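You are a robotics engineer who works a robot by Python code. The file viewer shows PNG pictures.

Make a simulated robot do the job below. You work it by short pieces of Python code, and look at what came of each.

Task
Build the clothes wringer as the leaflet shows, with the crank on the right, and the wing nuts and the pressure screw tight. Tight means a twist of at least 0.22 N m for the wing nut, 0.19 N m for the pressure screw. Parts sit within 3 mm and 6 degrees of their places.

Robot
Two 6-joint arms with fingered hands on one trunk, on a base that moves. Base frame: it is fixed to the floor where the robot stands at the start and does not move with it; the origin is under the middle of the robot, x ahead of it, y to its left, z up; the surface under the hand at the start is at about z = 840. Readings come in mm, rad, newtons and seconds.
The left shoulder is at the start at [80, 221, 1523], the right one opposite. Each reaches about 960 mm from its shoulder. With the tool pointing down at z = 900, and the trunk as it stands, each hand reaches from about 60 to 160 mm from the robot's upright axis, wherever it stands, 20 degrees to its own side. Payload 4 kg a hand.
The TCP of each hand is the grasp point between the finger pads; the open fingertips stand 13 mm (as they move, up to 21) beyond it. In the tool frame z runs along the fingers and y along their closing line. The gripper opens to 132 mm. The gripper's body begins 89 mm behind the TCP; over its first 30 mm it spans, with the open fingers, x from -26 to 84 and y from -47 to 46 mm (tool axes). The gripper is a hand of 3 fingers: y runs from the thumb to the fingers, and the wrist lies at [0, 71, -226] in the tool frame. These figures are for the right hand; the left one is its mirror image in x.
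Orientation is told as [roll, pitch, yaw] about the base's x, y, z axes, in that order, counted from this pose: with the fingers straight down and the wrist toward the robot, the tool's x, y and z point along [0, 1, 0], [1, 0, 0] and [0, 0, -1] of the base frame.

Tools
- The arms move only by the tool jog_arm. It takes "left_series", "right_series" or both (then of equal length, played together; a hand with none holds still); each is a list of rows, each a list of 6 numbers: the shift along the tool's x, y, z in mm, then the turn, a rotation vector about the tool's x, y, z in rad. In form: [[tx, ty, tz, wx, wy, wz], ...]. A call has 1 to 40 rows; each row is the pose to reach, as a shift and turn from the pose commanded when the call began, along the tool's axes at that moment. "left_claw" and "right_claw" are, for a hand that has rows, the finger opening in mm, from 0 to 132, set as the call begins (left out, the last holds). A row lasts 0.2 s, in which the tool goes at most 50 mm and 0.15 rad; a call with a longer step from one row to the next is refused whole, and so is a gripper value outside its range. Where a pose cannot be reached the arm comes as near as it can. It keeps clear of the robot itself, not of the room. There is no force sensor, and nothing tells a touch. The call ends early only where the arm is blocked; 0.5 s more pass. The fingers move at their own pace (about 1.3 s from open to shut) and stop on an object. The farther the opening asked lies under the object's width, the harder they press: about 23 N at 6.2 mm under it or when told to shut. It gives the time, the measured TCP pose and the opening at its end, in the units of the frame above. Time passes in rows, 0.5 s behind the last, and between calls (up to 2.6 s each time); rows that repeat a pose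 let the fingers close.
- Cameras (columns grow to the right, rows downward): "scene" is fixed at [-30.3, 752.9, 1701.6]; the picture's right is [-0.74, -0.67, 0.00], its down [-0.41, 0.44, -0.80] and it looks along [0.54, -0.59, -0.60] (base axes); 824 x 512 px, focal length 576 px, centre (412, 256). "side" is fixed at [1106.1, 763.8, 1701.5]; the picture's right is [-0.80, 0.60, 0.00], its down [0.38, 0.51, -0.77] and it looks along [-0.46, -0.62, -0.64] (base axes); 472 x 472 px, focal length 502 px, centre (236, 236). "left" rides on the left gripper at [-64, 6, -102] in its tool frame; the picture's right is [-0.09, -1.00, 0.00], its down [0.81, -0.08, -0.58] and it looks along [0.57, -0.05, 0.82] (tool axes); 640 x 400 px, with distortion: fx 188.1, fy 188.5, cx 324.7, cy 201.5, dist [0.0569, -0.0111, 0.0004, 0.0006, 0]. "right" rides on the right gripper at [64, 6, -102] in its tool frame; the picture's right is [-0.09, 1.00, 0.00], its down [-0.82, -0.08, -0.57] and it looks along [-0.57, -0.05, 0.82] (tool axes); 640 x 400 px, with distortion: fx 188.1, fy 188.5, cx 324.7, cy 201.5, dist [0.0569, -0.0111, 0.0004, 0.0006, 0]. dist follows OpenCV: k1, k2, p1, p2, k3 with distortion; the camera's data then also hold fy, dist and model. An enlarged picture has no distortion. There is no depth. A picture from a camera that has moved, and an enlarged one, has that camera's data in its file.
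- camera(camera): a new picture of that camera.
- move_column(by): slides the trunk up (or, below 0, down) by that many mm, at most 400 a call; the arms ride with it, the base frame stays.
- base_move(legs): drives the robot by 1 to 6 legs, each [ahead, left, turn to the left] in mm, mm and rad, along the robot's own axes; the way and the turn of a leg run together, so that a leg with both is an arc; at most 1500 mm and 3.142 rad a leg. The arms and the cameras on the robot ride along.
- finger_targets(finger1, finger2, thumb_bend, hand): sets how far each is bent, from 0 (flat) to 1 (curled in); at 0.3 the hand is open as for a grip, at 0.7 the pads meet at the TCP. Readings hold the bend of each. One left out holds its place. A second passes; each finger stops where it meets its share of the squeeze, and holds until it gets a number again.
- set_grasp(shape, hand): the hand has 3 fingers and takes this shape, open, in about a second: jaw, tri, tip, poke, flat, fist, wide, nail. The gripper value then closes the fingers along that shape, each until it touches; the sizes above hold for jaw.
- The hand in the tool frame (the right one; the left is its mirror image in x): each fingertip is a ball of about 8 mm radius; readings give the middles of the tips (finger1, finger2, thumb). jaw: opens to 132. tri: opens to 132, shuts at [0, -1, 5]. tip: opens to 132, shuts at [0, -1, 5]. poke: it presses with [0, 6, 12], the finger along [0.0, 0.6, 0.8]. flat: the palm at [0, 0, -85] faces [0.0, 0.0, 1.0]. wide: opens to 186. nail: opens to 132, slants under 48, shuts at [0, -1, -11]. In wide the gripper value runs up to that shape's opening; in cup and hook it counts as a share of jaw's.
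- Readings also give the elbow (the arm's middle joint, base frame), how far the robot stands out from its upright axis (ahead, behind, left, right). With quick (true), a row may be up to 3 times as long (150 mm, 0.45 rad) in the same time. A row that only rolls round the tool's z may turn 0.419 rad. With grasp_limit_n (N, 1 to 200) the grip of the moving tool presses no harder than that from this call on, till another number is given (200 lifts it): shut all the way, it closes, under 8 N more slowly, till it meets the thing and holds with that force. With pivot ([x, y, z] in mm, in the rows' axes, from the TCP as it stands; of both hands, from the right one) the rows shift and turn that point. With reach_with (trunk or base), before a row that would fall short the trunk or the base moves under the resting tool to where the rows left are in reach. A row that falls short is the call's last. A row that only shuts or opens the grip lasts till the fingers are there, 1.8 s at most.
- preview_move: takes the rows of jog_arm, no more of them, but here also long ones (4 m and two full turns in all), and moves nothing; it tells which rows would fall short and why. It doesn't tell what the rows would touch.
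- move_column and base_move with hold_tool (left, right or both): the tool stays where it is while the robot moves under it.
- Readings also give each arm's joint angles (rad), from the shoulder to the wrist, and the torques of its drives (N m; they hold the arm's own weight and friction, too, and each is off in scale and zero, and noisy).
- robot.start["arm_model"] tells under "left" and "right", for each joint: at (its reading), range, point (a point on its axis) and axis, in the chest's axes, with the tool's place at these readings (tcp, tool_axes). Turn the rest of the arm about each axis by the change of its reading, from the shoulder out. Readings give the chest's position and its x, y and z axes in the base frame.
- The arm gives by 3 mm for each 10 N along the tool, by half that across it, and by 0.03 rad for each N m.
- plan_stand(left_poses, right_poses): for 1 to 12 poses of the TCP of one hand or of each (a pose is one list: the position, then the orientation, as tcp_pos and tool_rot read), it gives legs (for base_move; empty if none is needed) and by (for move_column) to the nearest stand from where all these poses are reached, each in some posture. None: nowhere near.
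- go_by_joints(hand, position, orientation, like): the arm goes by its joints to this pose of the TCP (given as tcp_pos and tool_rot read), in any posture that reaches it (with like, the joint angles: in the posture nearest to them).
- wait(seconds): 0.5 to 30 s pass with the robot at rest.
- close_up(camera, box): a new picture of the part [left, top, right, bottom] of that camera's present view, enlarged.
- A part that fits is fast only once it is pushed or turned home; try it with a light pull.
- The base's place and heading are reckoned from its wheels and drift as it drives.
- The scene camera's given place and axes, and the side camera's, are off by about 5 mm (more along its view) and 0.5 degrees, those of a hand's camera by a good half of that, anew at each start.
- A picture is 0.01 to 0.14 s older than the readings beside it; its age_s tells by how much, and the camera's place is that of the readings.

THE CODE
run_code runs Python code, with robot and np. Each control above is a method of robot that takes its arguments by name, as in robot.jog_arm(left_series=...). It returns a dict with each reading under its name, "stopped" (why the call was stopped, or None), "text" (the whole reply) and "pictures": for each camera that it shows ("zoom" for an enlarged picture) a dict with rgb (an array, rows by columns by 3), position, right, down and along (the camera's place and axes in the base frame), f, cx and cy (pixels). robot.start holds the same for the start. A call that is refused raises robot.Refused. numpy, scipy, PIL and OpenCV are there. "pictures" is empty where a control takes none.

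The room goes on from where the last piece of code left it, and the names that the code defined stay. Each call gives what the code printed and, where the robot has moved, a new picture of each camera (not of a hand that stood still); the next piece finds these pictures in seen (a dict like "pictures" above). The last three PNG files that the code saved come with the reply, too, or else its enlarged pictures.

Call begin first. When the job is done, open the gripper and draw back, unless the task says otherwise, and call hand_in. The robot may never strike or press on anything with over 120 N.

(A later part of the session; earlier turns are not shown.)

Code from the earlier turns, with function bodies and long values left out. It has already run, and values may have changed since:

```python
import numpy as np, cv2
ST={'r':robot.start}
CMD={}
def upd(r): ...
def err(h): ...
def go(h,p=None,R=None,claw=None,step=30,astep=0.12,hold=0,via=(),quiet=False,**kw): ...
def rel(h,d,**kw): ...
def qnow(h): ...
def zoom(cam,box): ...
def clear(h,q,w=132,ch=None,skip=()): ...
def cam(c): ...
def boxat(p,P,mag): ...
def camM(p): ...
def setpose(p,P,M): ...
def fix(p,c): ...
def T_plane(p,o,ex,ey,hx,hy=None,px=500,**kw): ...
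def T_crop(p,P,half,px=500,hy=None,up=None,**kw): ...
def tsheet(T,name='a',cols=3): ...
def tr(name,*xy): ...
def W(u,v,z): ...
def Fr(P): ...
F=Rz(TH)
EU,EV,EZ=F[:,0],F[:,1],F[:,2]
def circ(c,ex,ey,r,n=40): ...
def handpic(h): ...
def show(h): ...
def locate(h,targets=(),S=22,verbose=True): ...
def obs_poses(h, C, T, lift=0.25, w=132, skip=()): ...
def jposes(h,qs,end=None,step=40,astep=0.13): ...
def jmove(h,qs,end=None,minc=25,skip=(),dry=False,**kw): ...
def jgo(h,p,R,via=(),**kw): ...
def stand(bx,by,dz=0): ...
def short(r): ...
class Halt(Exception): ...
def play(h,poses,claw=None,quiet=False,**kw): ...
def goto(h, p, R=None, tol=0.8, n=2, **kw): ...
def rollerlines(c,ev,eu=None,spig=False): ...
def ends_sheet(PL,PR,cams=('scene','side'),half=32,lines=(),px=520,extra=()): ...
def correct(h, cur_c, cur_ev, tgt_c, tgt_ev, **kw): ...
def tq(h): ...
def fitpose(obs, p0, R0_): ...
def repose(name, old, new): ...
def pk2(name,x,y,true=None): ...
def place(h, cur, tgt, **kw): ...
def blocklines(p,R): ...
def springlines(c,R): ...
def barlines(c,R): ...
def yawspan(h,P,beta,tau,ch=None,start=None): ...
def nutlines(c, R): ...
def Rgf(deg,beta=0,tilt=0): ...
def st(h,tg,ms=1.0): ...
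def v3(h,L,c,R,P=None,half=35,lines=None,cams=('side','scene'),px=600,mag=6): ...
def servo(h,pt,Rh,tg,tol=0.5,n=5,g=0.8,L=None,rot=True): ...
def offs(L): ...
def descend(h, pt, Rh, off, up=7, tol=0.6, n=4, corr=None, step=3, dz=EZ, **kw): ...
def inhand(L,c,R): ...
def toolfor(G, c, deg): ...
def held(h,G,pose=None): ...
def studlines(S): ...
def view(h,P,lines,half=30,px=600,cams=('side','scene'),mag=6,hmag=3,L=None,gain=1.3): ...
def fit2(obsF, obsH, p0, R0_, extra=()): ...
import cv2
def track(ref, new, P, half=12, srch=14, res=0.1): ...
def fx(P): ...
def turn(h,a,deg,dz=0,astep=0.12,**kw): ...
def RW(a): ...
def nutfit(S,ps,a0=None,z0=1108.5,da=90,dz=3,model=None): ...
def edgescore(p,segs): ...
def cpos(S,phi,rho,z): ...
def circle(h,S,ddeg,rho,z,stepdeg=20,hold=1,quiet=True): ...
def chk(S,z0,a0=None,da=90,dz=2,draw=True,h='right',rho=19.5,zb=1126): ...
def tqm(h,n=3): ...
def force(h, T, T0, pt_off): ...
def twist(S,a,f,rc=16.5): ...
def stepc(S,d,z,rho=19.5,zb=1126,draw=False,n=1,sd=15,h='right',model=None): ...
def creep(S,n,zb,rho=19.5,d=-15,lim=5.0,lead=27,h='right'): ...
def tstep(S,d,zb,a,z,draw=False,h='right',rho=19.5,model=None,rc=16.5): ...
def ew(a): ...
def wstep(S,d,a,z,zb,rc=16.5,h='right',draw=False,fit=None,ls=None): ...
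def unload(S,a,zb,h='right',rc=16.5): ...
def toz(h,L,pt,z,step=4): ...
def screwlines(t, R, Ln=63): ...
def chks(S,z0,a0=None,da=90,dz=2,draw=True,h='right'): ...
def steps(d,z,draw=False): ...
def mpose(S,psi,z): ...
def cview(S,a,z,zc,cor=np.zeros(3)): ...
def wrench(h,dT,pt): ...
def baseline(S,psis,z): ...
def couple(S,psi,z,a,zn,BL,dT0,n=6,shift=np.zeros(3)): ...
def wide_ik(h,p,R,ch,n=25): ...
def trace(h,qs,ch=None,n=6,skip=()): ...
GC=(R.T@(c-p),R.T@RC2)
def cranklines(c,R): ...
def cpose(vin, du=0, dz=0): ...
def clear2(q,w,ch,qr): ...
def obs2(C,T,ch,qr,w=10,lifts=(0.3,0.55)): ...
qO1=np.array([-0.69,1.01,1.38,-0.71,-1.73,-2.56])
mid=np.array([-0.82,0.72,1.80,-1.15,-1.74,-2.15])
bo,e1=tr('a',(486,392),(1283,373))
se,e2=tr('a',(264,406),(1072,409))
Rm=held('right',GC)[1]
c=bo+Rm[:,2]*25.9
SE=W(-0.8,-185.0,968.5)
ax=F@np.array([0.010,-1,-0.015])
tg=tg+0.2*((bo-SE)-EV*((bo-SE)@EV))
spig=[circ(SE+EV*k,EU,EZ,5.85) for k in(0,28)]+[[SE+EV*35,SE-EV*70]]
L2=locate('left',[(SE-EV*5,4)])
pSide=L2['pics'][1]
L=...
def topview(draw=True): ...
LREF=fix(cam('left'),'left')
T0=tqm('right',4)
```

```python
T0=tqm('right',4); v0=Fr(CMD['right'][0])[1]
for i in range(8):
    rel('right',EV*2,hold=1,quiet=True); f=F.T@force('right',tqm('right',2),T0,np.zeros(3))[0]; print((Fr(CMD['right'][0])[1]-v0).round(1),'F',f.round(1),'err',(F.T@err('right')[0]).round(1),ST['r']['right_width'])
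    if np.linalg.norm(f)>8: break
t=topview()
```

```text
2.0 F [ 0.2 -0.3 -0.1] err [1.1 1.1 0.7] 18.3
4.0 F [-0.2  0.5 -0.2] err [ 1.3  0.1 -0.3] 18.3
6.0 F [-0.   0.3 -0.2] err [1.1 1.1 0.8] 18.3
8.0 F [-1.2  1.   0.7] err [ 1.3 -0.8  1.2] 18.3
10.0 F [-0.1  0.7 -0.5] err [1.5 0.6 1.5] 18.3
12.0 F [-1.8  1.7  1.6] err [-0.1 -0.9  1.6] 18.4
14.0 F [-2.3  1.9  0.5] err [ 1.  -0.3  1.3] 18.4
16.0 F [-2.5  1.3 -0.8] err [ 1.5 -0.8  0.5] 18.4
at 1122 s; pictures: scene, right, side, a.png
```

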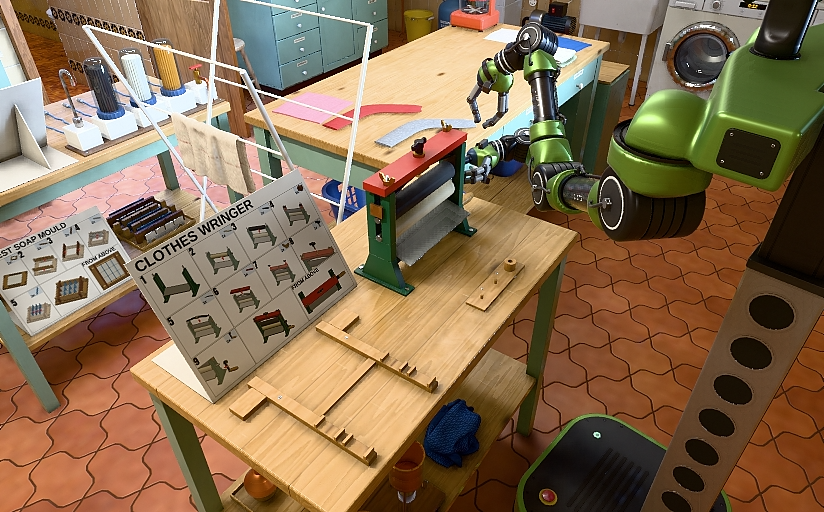

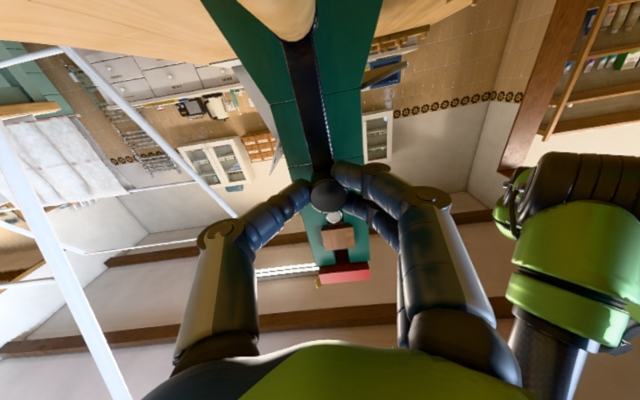

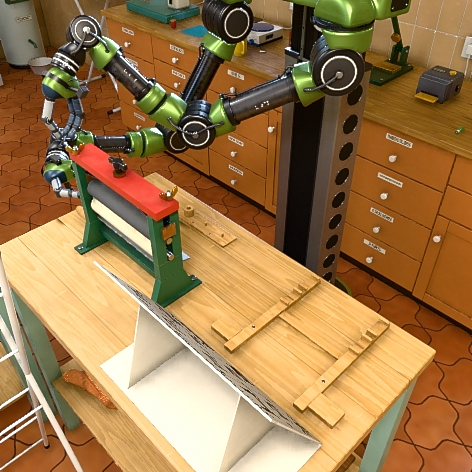

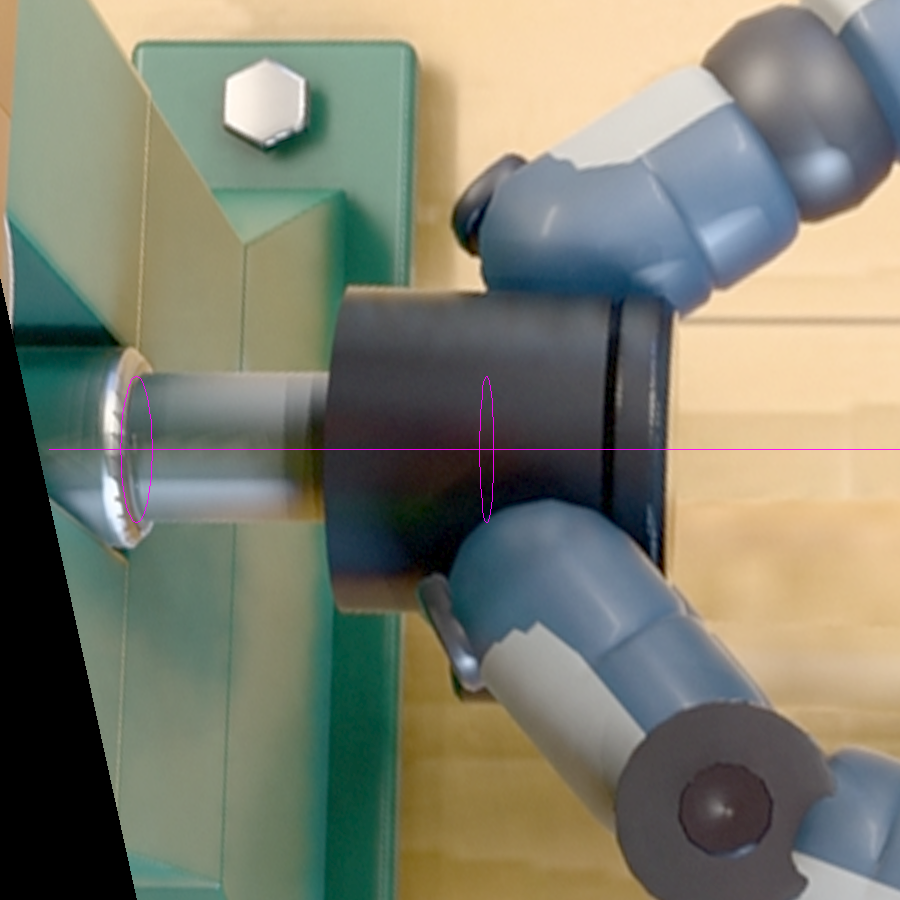

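```python
def push(n,d=2.0,lim=10,g=0.25):
    f=F.T@force('right',tqm('right',2),T0,np.zeros(3))[0]
    for i in range(n):
        rel('right',EV*d-EU*np.clip(g*f[0],-0.6,0.6)*(abs(f[0])>1.2)-EZ*np.clip(g*f[2],-0.6,0.6)*(abs(f[2])>1.5),hold=1,quiet=True); f=F.T@force('right',tqm('right',2),T0,np.zeros(3))[0]; print((Fr(CMD['right'][0])[1]-v0).round(1),'F',f.round(1),'err',(F.T@err('right')[0]).round(1),ST['r']['right_width'])
        if abs(f[1])>lim or np.linalg.norm(f)>lim+5: break
push(9); t=topview()
```

```text
18.0 F [-0.2  0.1 -0. ] err [-0.4  0.2  0.5] 18.4
20.0 F [ 0.4  0.2 -0.2] err [ 0.9 -0.4 -0.2] 18.3
22.0 F [ 0.2  0.1 -0.5] err [ 0.1  0.1 -0.3] 18.3
24.0 F [ 0.   0.2 -0.1] err [ 1.1 -0.7  0.9] 18.3
26.0 F [1.  4.7 1.3] err [ 1.1 -3.4  0.9] 18.4
28.0 F [1.2 8.1 1.7] err [ 1.  -5.2  0.9] 18.5
30.0 F [ 1.7 10.5  1.7] err [ 1.  -6.9  1.3] 18.9
at 1130 s; pictures: scene, right, side, a.png
```

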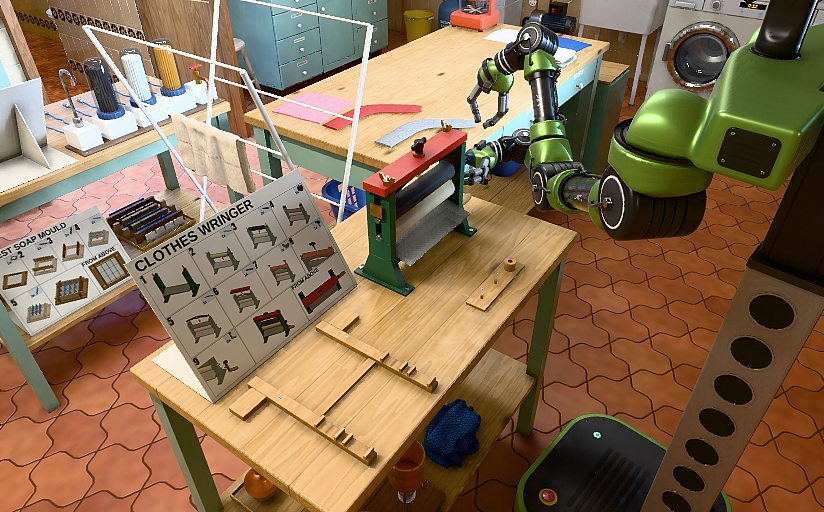

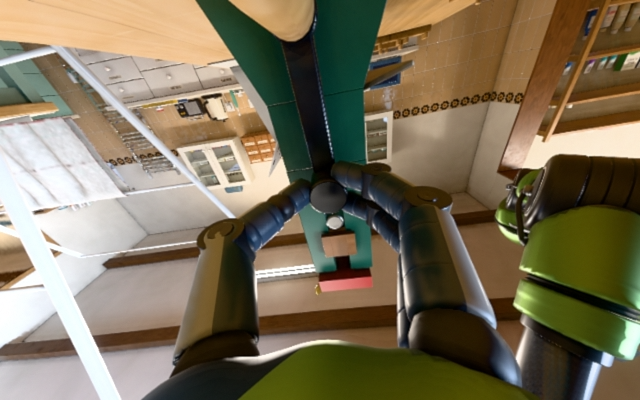

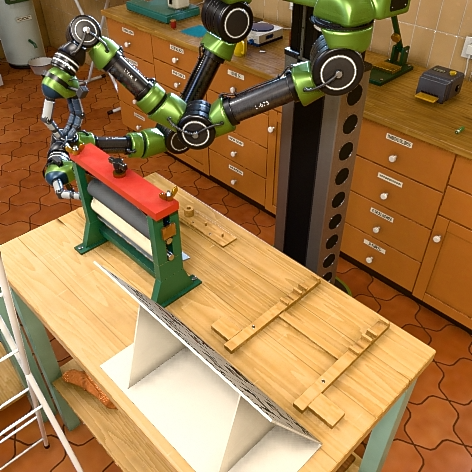

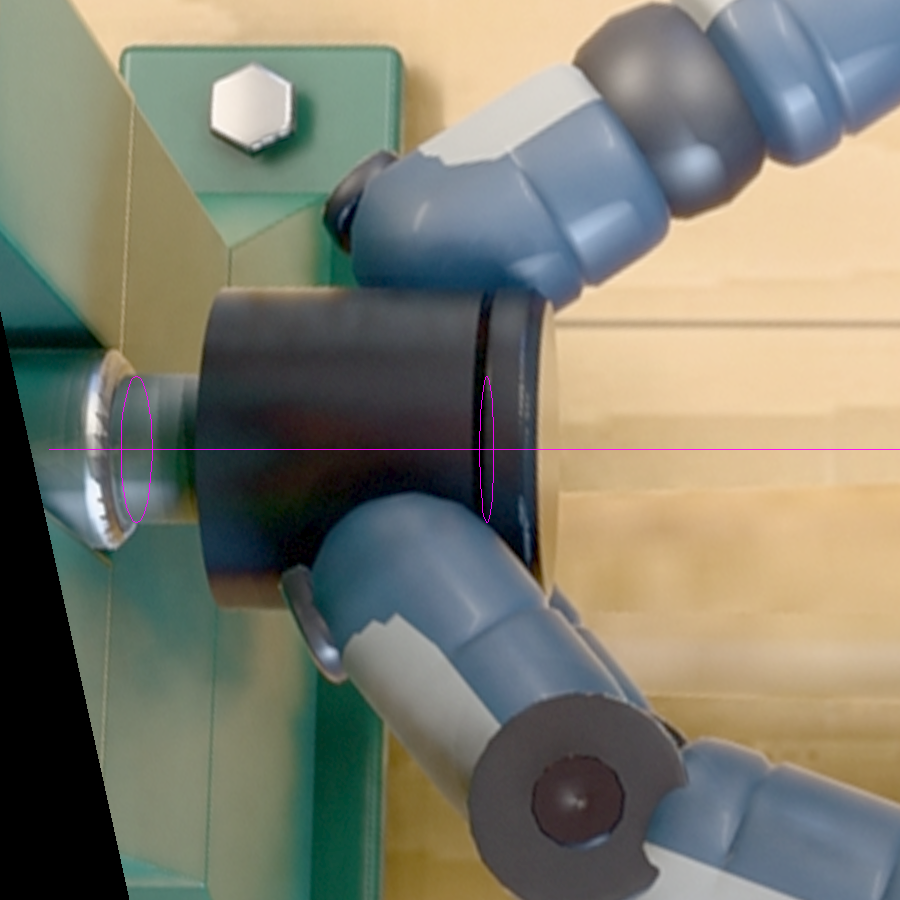

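```python
def depth(t):
    g=t['rgb'].astype(np.float32); m=cv2.matchTemplate(g[20:220,150:420],TB_,cv2.TM_CCOEFF_NORMED); xb=cv2.minMaxLoc(m)[3][0]
    m=cv2.matchTemplate(g[330:500,380:700],TH_,cv2.TM_CCOEFF_NORMED); xh=cv2.minMaxLoc(m)[3][0]
    m=cv2.matchTemplate(g[330:570,20:200],TC_,cv2.TM_CCOEFF_NORMED); xc=cv2.minMaxLoc(m)[3][0]
    return round(((xb-45)-(xh-70))/12.5,2),round(((xb-45)-(xc-50))/12.5,2)
g=t['rgb'].astype(np.float32); TB_=g[50:170,195:310].copy(); TH_=g[350:480,450:530].copy(); TC_=g[350:550,70:135].copy(); print(depth(t))
for i in range(5):
    push(1,d=2.0,lim=30); t=topview(); print('   hub, collar moved in by',depth(t))
    if (F.T@force('right',tq('right'),T0,np.zeros(3))[0])[1]>21: break
```

```text
(0.0, 0.0)
32.0 F [ 1.8 15.8 -0.2] err [ 1.3 -7.5  1.7] 19.1
   hub, collar moved in by (0.08, 0.08)
34.0 F [ 1.1 17.7 -0.1] err [ 0.6 -8.5  1.5] 19.6
   hub, collar moved in by (0.08, 0.48)
36.0 F [ 0.2 19.5  0.1] err [ 1.2 -9.7  2.4] 20.1
   hub, collar moved in by (0.08, 0.48)
38.0 F [ 1.1 21.   0.1] err [  1.  -10.9   1.1] 20.1
   hub, collar moved in by (1.12, 0.72)
40.0 F [ 1.6 22.2  0.2] err [  0.7 -10.1   0.2] 20.4
   hub, collar moved in by (1.12, 0.8)
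at 1138 s; pictures: scene, right, side, a.png
```

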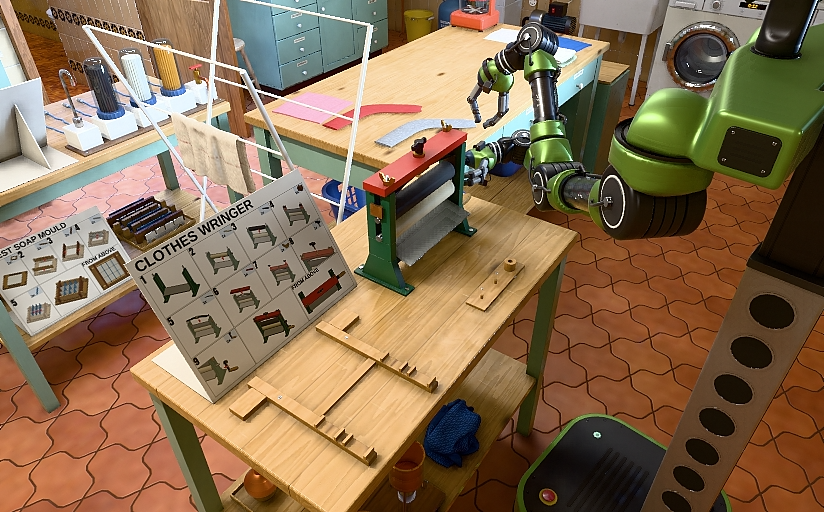

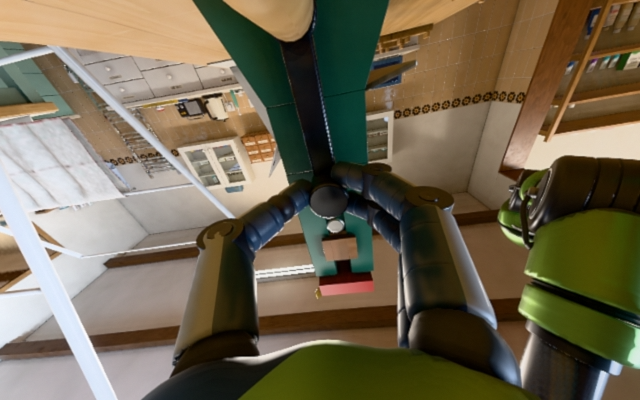

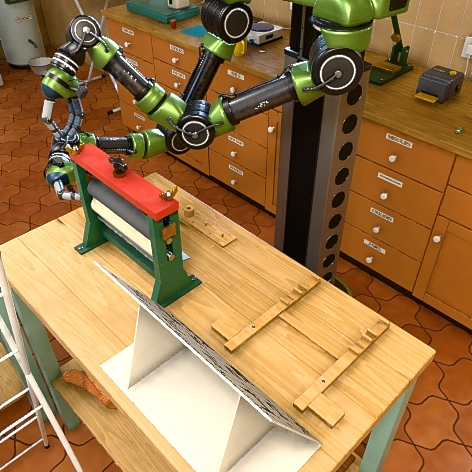

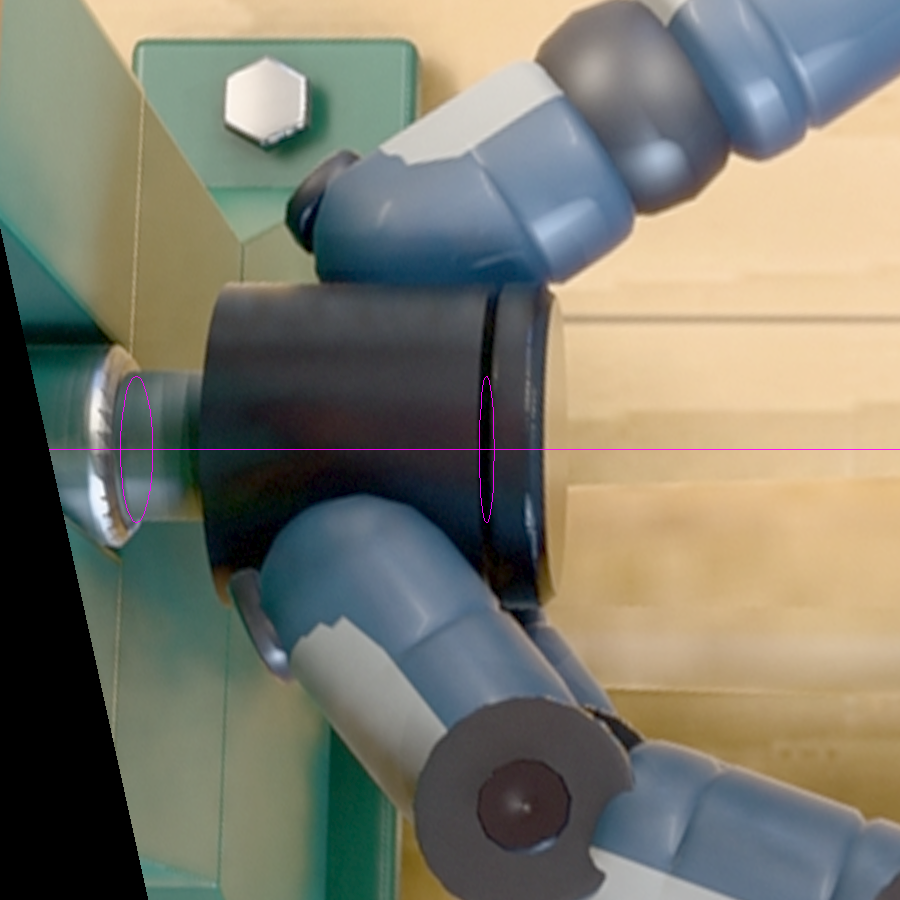

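```python
print(v0)
show('right') if show.__code__.co_argcount else show()
```

```text
-210.94466378772387
right uvz [  -1.1 -181.1  967.1] rot [-1.52  -0.078  3.135] w 20.4 err [  0.7 -10.1   0.2] [-0.001  0.005 -0.   ] q [ 0.1   0.44  1.41 -1.8   1.16  0.37] t 1138.4
at 1138 s; pictures: none, as the robot has not moved
```

```python
t=topview(False); print('depth',depth(t))
for i in range(7):
    rel('right',-EV*2.0,hold=1,quiet=True)
    f=F.T@force('right',tqm('right',2),T0,np.zeros(3))[0]
    print((Fr(CMD['right'][0])[1]-v0).round(1),'F',f.round(1),'err',(F.T@err('right')[0]).round(1),ST['r']['right_width'])
    if f[1]<1.0: break
t=topview(True); print('depth',depth(t))
```

```text
depth (1.12, 0.8)
38.0 F [-0.6 18.1  0.3] err [ 0.7 -8.1  0.2] 20.2
36.0 F [-1.2 13.7 -0.3] err [ 0.8 -6.3  0.2] 20.1
34.0 F [-2.2 10.8 -0.2] err [ 0.8 -4.4  0.2] 20.1
32.0 F [-3.8  7.2 -0.2] err [ 0.8 -2.6  0.2] 19.9
30.0 F [-3.4  4.4 -0.3] err [ 0.8 -0.9  0.2] 19.9
28.0 F [-3.9 -0.9 -0.1] err [1.8 0.8 0.9] 19.8
depth (0.8, 0.24)
at 1145 s; pictures: scene, side, a.png
```

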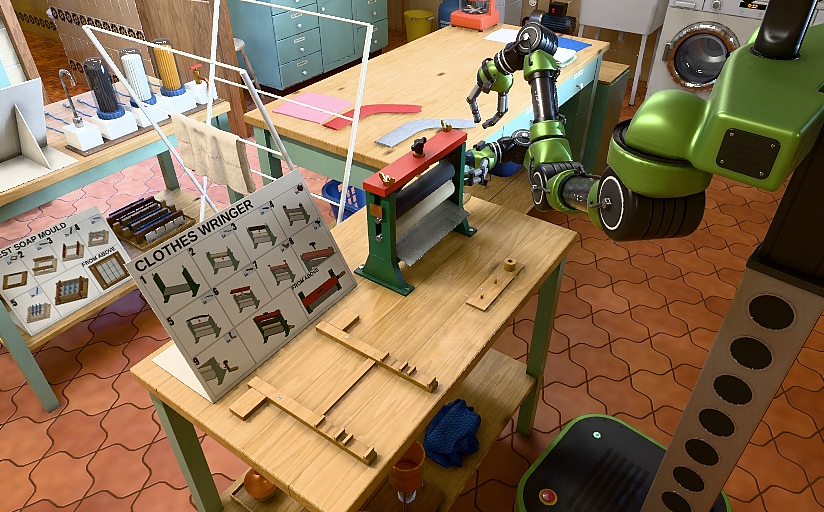

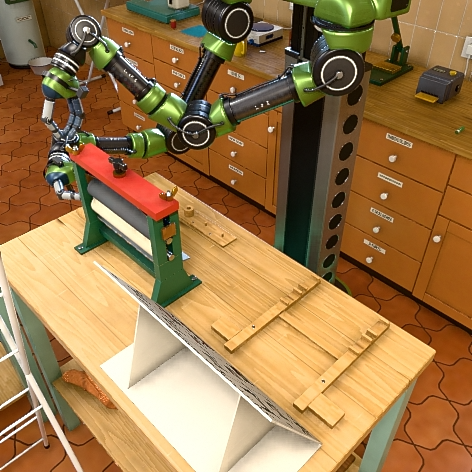

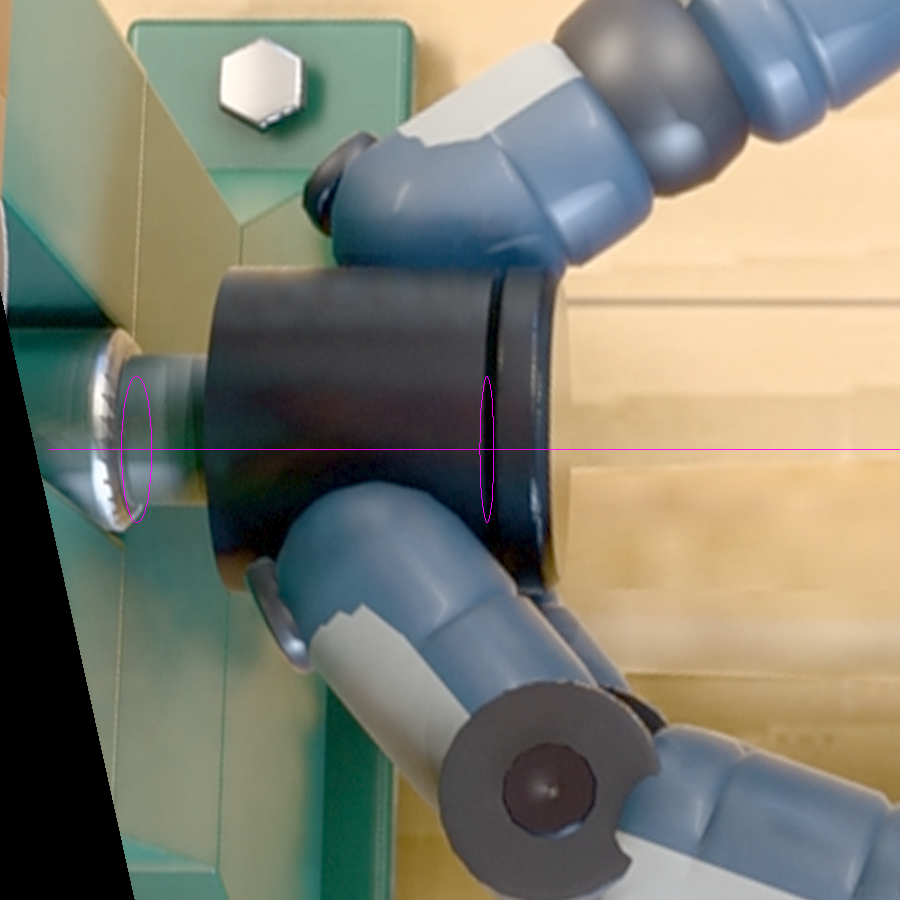

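```python
for i in range(4):
    rel('right',-EV*1.0,hold=1,quiet=True)
    f=F.T@force('right',tqm('right',2),T0,np.zeros(3))[0]
    t=topview(False)
    print((Fr(CMD['right'][0])[1]-v0).round(1),'F',f.round(1),'err',(F.T@err('right')[0]).round(1),ST['r']['right_width'],'depth',depth(t))
    if f[1]<-5.5: break
t=topview(True); print('depth',depth(t))
```

```text
27.0 F [-3.1 -0.9  0.8] err [1.8 1.7 1. ] 19.5 depth (0.8, 0.24)
26.0 F [-4.4 -3.5 -0.2] err [1.7 2.5 0.9] 19.5 depth (-0.4, 0.16)
25.0 F [-3.9 -3.2  1.2] err [1.7 3.5 1. ] 19.2 depth (-0.4, 0.16)
24.0 F [-3.1 -4.6  1.7] err [1.8 4.4 1. ] 19.2 depth (0.64, 0.08)
depth (-0.48, 0.08)
at 1149 s; pictures: scene, side, a.png
```

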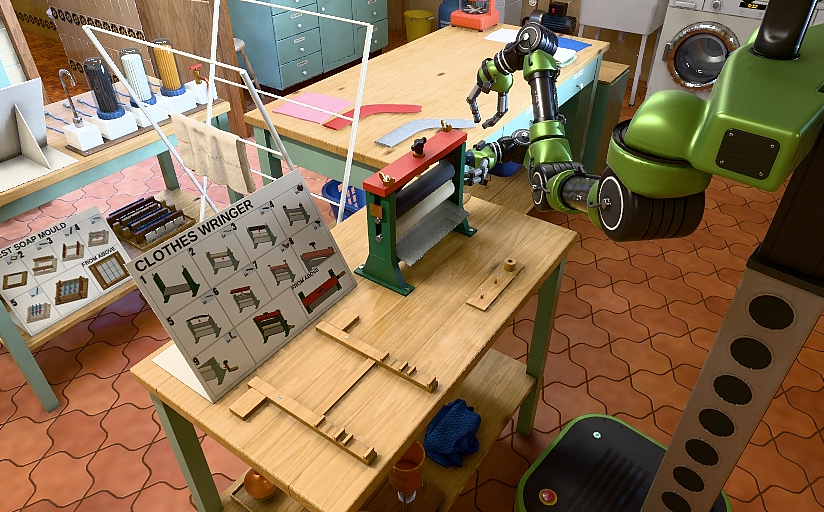

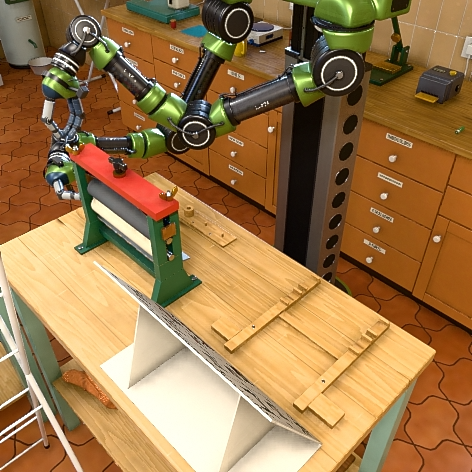

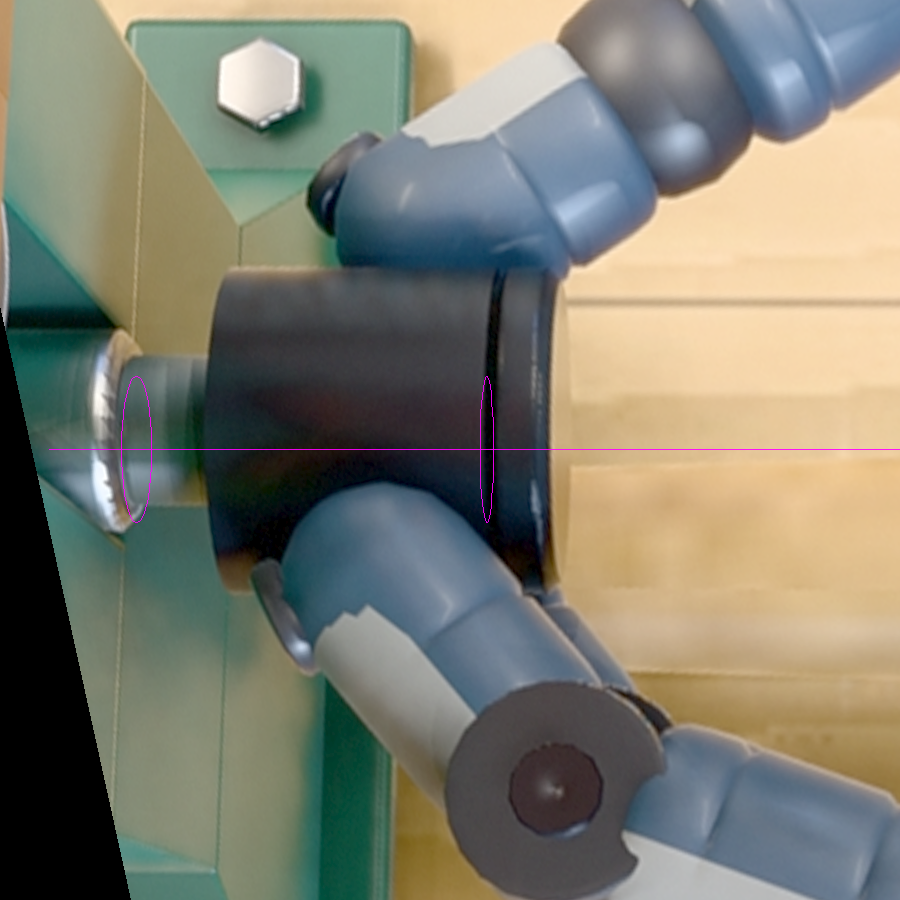

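```python
def edges(t):
    g=t['rgb'].astype(np.float32).mean(2)
    p=g[400:500].mean(0); d=np.gradient(cv2.GaussianBlur(p[None],(0,0),1.5)[0])
    xh=160+np.argmin(d[160:330]); xc=60+np.argmax(d[60:140])
    return xh,xc,round((xh-xc)/12.5,2)
print(edges(t))
for i in range(3):
    rel('right',-EV*1.0,hold=1,quiet=True)
    f=F.T@force('right',tqm('right',2),T0,np.zeros(3))[0]
    t=topview(False)
    print((Fr(CMD['right'][0])[1]-v0).round(1),'F',f.round(1),'err',(F.T@err('right')[0]).round(1),ST['r']['right_width'],'edges',edges(t))
    if f[1]<-8: break
t=topview(True)
```

```text
(np.int64(185), np.int64(93), np.float64(7.36))
23.0 F [-4.9 -5.6  1.6] err [2.8 3.6 1. ] 19.2 edges (np.int64(173), np.int64(100), np.float64(5.84))
22.0 F [-6.3 -8.   1.6] err [2.6 4.4 1.1] 19.0 edges (np.int64(192), np.int64(100), np.float64(7.36))
21.0 F [-5.2 -9.2  1.6] err [1.4 5.5 1.3] 18.9 edges (np.int64(174), np.int64(101), np.float64(5.84))
at 1152 s; pictures: scene, side, a.png
```

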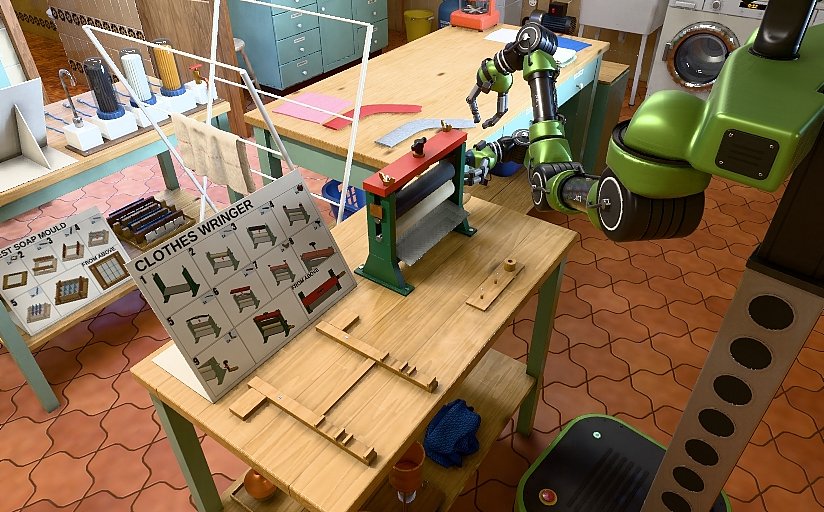

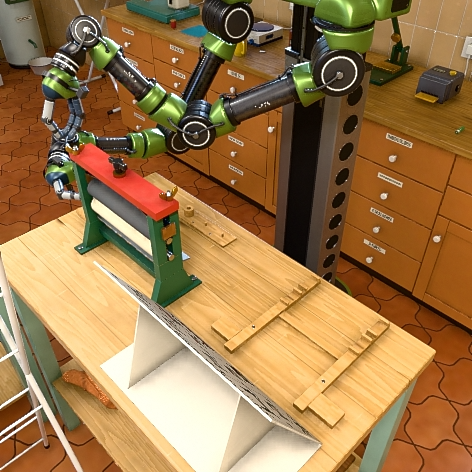

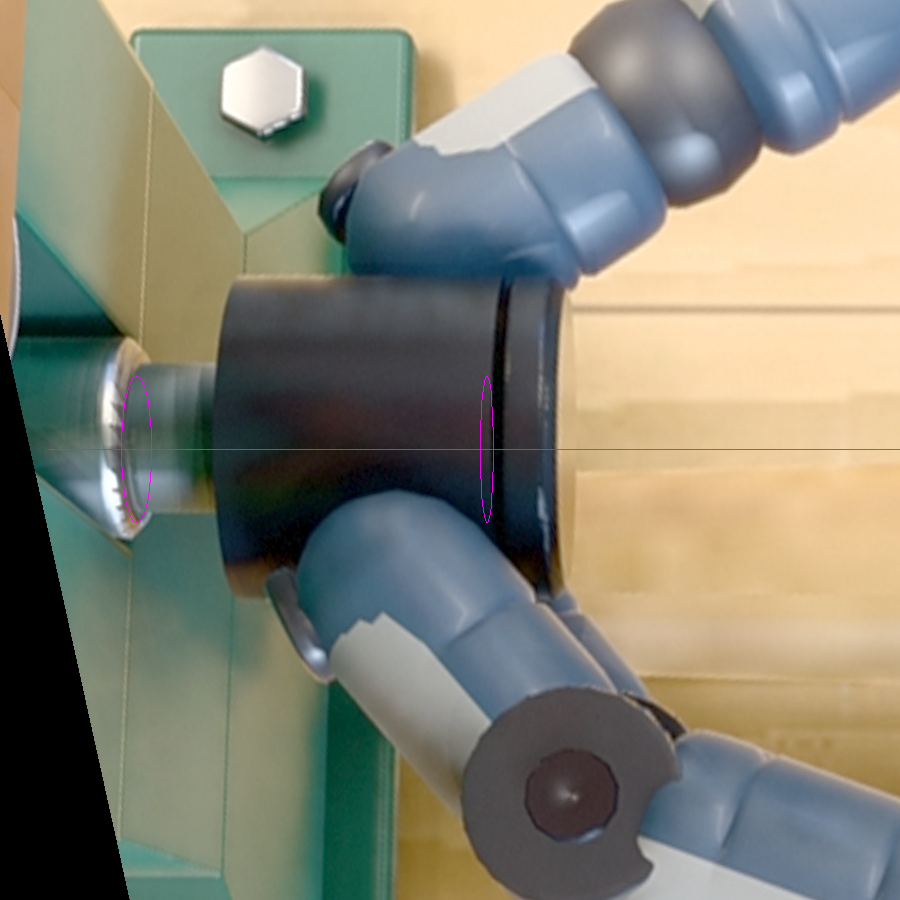

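```python
for i in range(6):
    f=F.T@force('right',tqm('right',2),T0,np.zeros(3))[0]
    rel('right',EV*1.5-EU*np.clip(0.2*f[0],-0.6,0.6),hold=1,quiet=True)
    f=F.T@force('right',tqm('right',2),T0,np.zeros(3))[0]
    print((Fr(CMD['right'][0])[1]-v0).round(1),'F',f.round(1),'err',(F.T@err('right')[0]).round(1),ST['r']['right_width'])
    if f[1]>-1: break
t=topview(True); show('left')
print({k:v for k,v in ST['r'].items() if k not in ('pictures','text')})
```

```text
22.5 F [-4.2 -7.9 -0.1] err [0.8 4.1 1.2] 18.9
24.0 F [-0.5 -3.9 -0.7] err [0.4 2.7 1.2] 18.9
25.5 F [-1.1 -2.8  1.4] err [0.3 1.2 1.2] 18.9
27.0 F [2.5 0.9 3.1] err [ 0.1 -0.1  1.2] 18.9
left uvz [ -15.7 -265.9 1102.1] rot [-0.023  0.197 -3.018] w 9.4 err [ 1.9 -1.3  0.2] [-0.    -0.001  0.001] q [-0.7   1.01  1.39 -0.72 -1.74 -2.56] t 1157.9
{'stopped': None, 'clock': 1157.9, 'left_tcp_pos': [766.8, -400.8, 1102.1], 'left_tool_rot': [-0.023, 0.197, -2.909], 'left_width': 9.4, 'left_shape': 'jaw', 'left_bend': [0.68, 0.67, 0.67], 'left_fingertips': [[-12.4, 11.8, 4.7], [12.6, 11.7, 4.1], [-0.9, -14.6, 3.9]], 'left_joint angles': [-0.702, 1.007, 0.0, 1.391, -0.723, -1.738, -2.56], 'left_joint torques': [-1.37, 23.58, -1.71, 7.3, 0.02, 0.52, -0.04], 'left_elbow': [458.2, -256.8, 1088.0], 'right_tcp_pos': [773.3, -317.8, 968.1], 'right_tool_rot': [-1.519, -0.077, -3.034], 'right_width': 18.9, 'right_shape': 'jaw', 'right_bend': [0.68, 0.65, 0.64], 'right_fingertips': [[12.3, 11.8, 4.3], [-11.9, 16.4, 5.2], [-0.5, -15.8, 2.6]], 'right_joint angles': [0.108, 0.447, 0.0, 1.4, -1.792, 1.169, 0.363], 'right_joint torques': [-0.09, 20.37, -0.28, 10.16, 2.23, -1.23, 0.8], 'right_elbow': [388.7, -500.1, 928.4], 'trunk travel left (down, up)': [-503.0, 337.0], 'robot x, y, heading': [119.9, -251.6, -0.028], 'stands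 out': [722.0, 290.0, 320.0, 341.0], 'chest position': [126.3, -252.9, 1251.9], 'chest axes': [[0.9996, -0.0297, -0.0035], [0.0297, 0.9996, 0.0016], [0.0034, -0.0017, 1.0]]}
at 1158 s; pictures: scene, side, a.png
```

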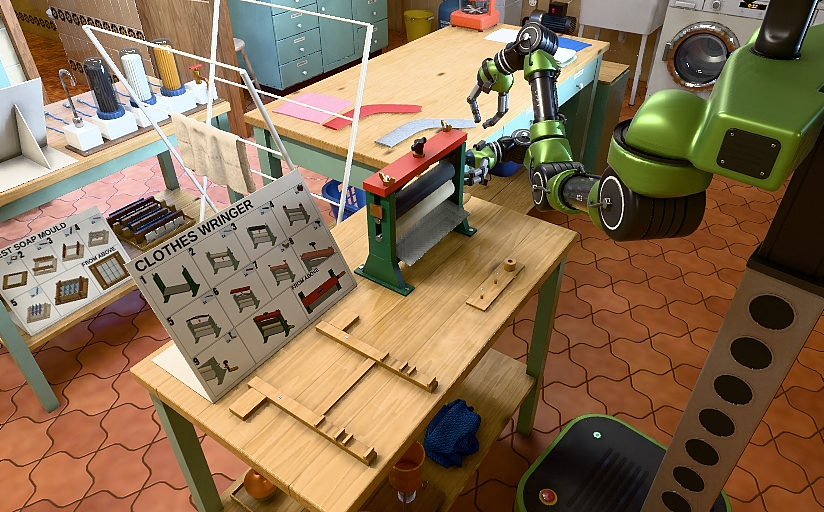

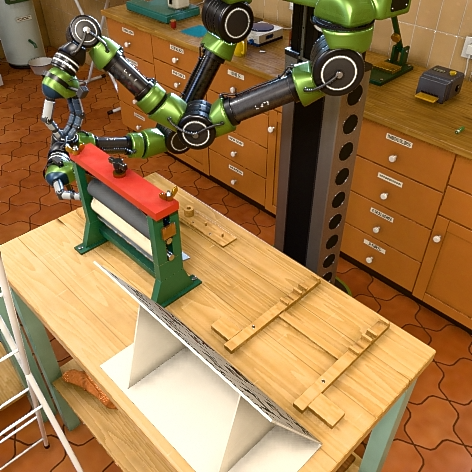

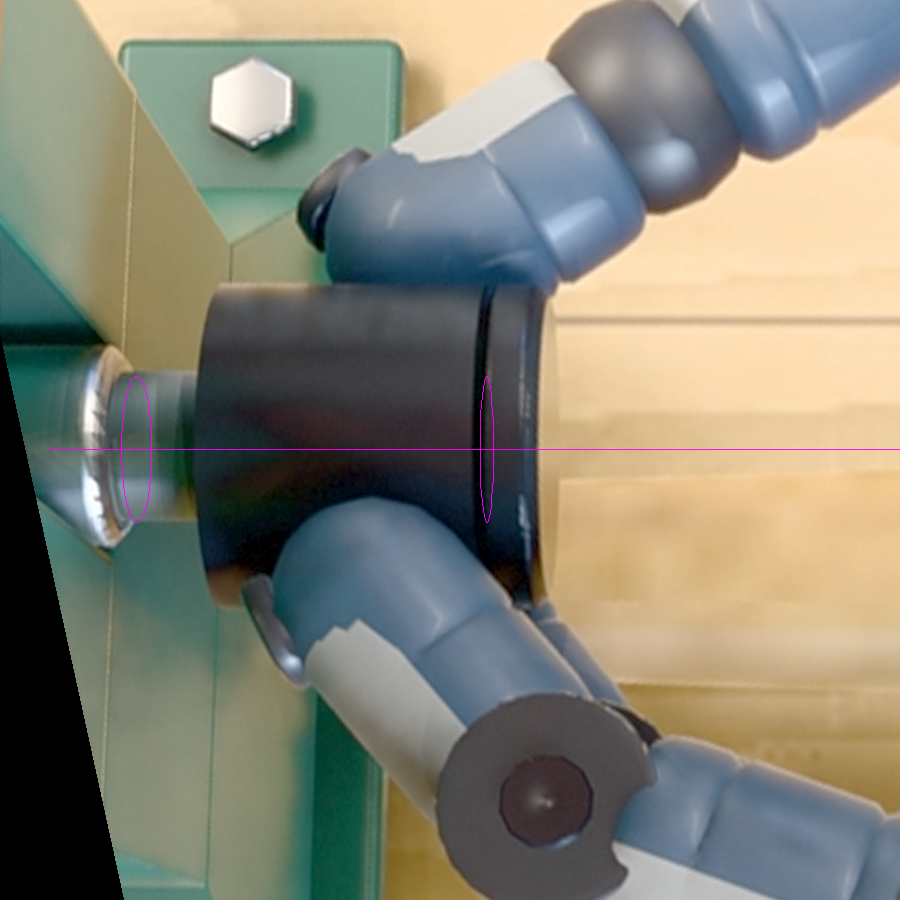

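```python
go('right',claw=55,hold=6)
t=topview(True)
print(F.T@force('right',tqm('right',2),T0,np.zeros(3))[0])
```

```text
right uvz [   0.  -182.2  968.6] rot [-1.52  -0.077  3.137] w 55.1 err [0.3 1.8 1.7] [-0.001  0.004  0.002] q [ 0.11  0.45  1.4  -1.79  1.16  0.36] t 1160.4
[-0.41  -0.597 -1.49 ]
at 1161 s; pictures: scene, right, side, a.png
```

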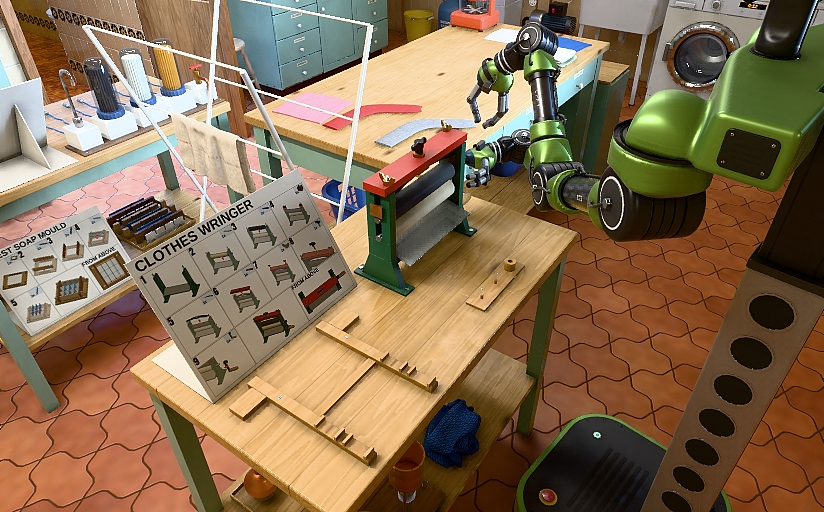

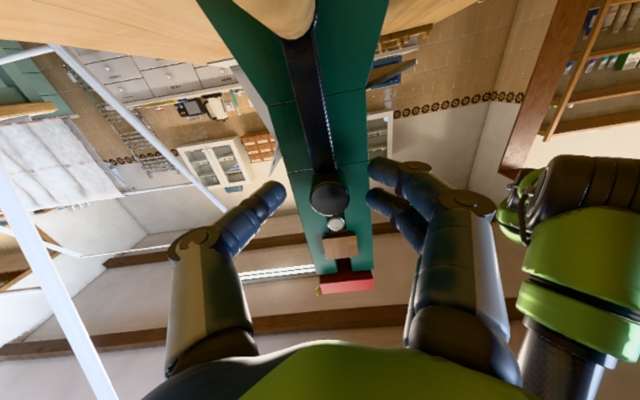

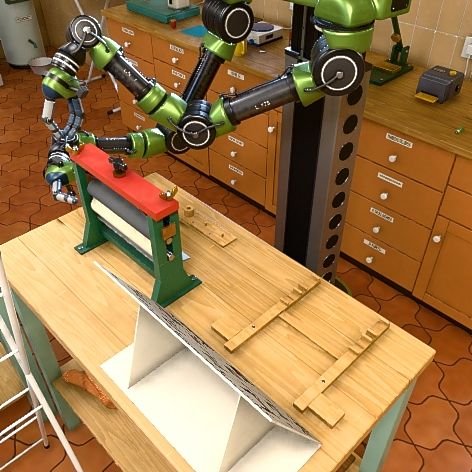

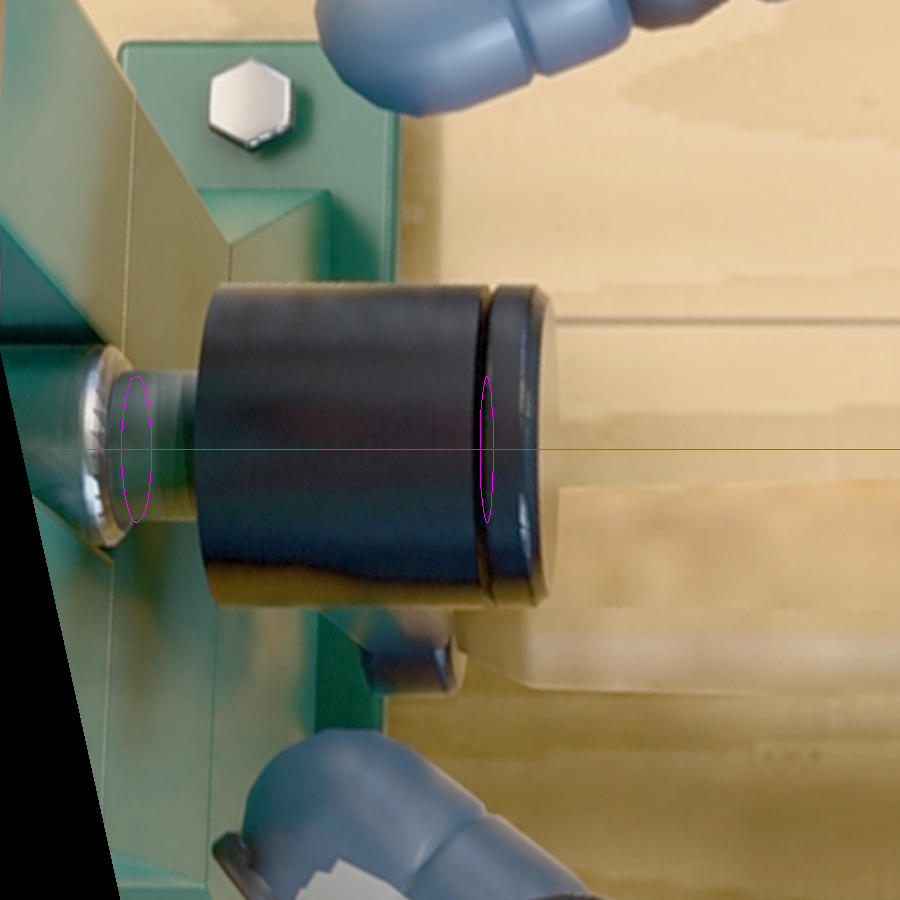

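```python
p,R=cpose(-300); print(Fr(p),Fr(CMD['right'][0]))
rel('right',-EV*30,step=10)
go('right',p,R,step=15,hold=2)
t=topview(True)
```

```text
[   0.732 -320.063  968.933] [  -0.266 -183.945  966.95 ]
right uvz [  -0.2 -214.   968.8] rot [-1.52  -0.077  3.137] w 55.1 err [ 0.  -0.1  1.9] [-0.001  0.004  0.002] q [ 0.16  0.47  1.37 -1.77  1.21  0.34] t 1162.1
right uvz [   0.7 -318.4  970.9] rot [-1.534 -0.075 -3.135] w 54.9 err [-0.   1.7  2. ] [-0.002  0.002  0.002] q [ 0.34  0.6   1.15 -1.68  1.37  0.23] t 1164.2
at 1164 s; pictures: scene, right, side, a.png
```

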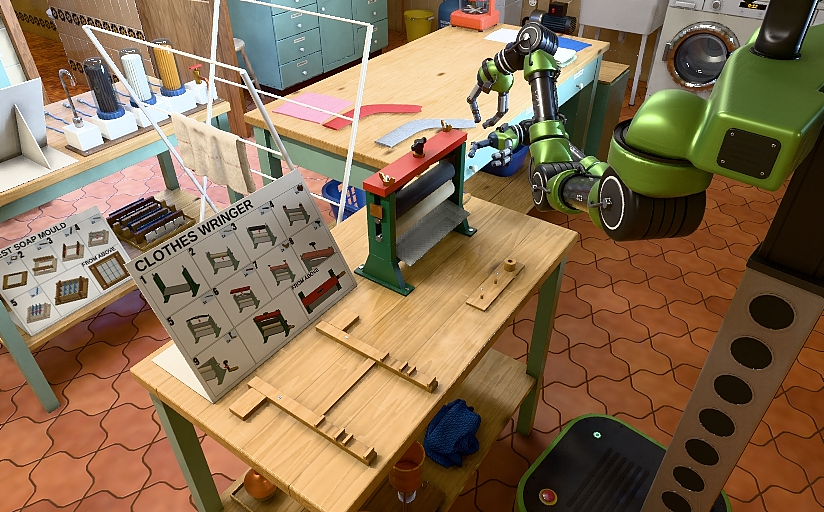

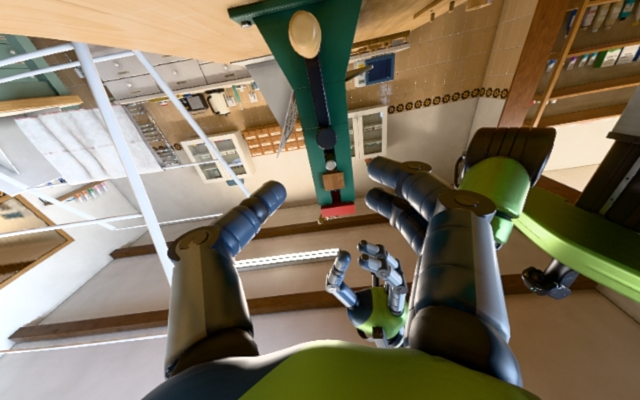

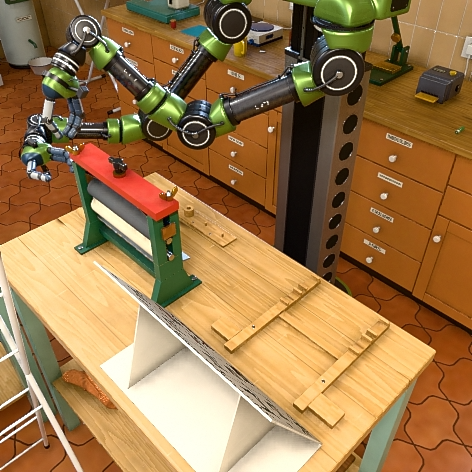

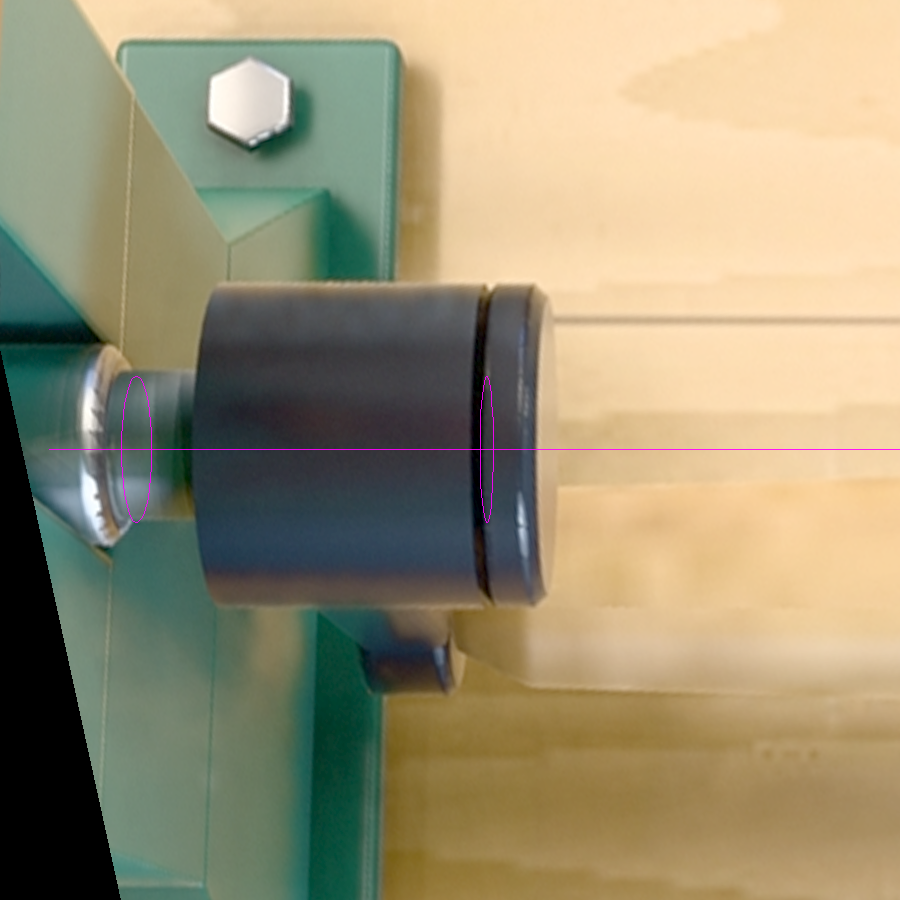

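```python
from PIL import Image
ims=[]
for box in ([180,335,260,405],[245,300,305,350],[285,255,355,325],[285,235,345,280]):
    r=upd(robot.close_up(camera='scene',box=box)); ims.append(Image.fromarray(r['pictures']['zoom']['rgb']))
Wd=800; sheet=Image.new('RGB',(1600,1400))
for i,im in enumerate(ims):
    s=min(800/im.width,700/im.height); sheet.paste(im.resize((int(im.width*s),int(im.height*s)),Image.LANCZOS),((i%2)*800,(i//2)*700))
sheet.save('a.png')
r=upd(robot.close_up(camera='right',box=[230,0,420,240])); im=Image.fromarray(r['pictures']['zoom']['rgb']).rotate(180); im.save('b.png')
```

```text
at 1164 s; pictures: a.png, b.png
```

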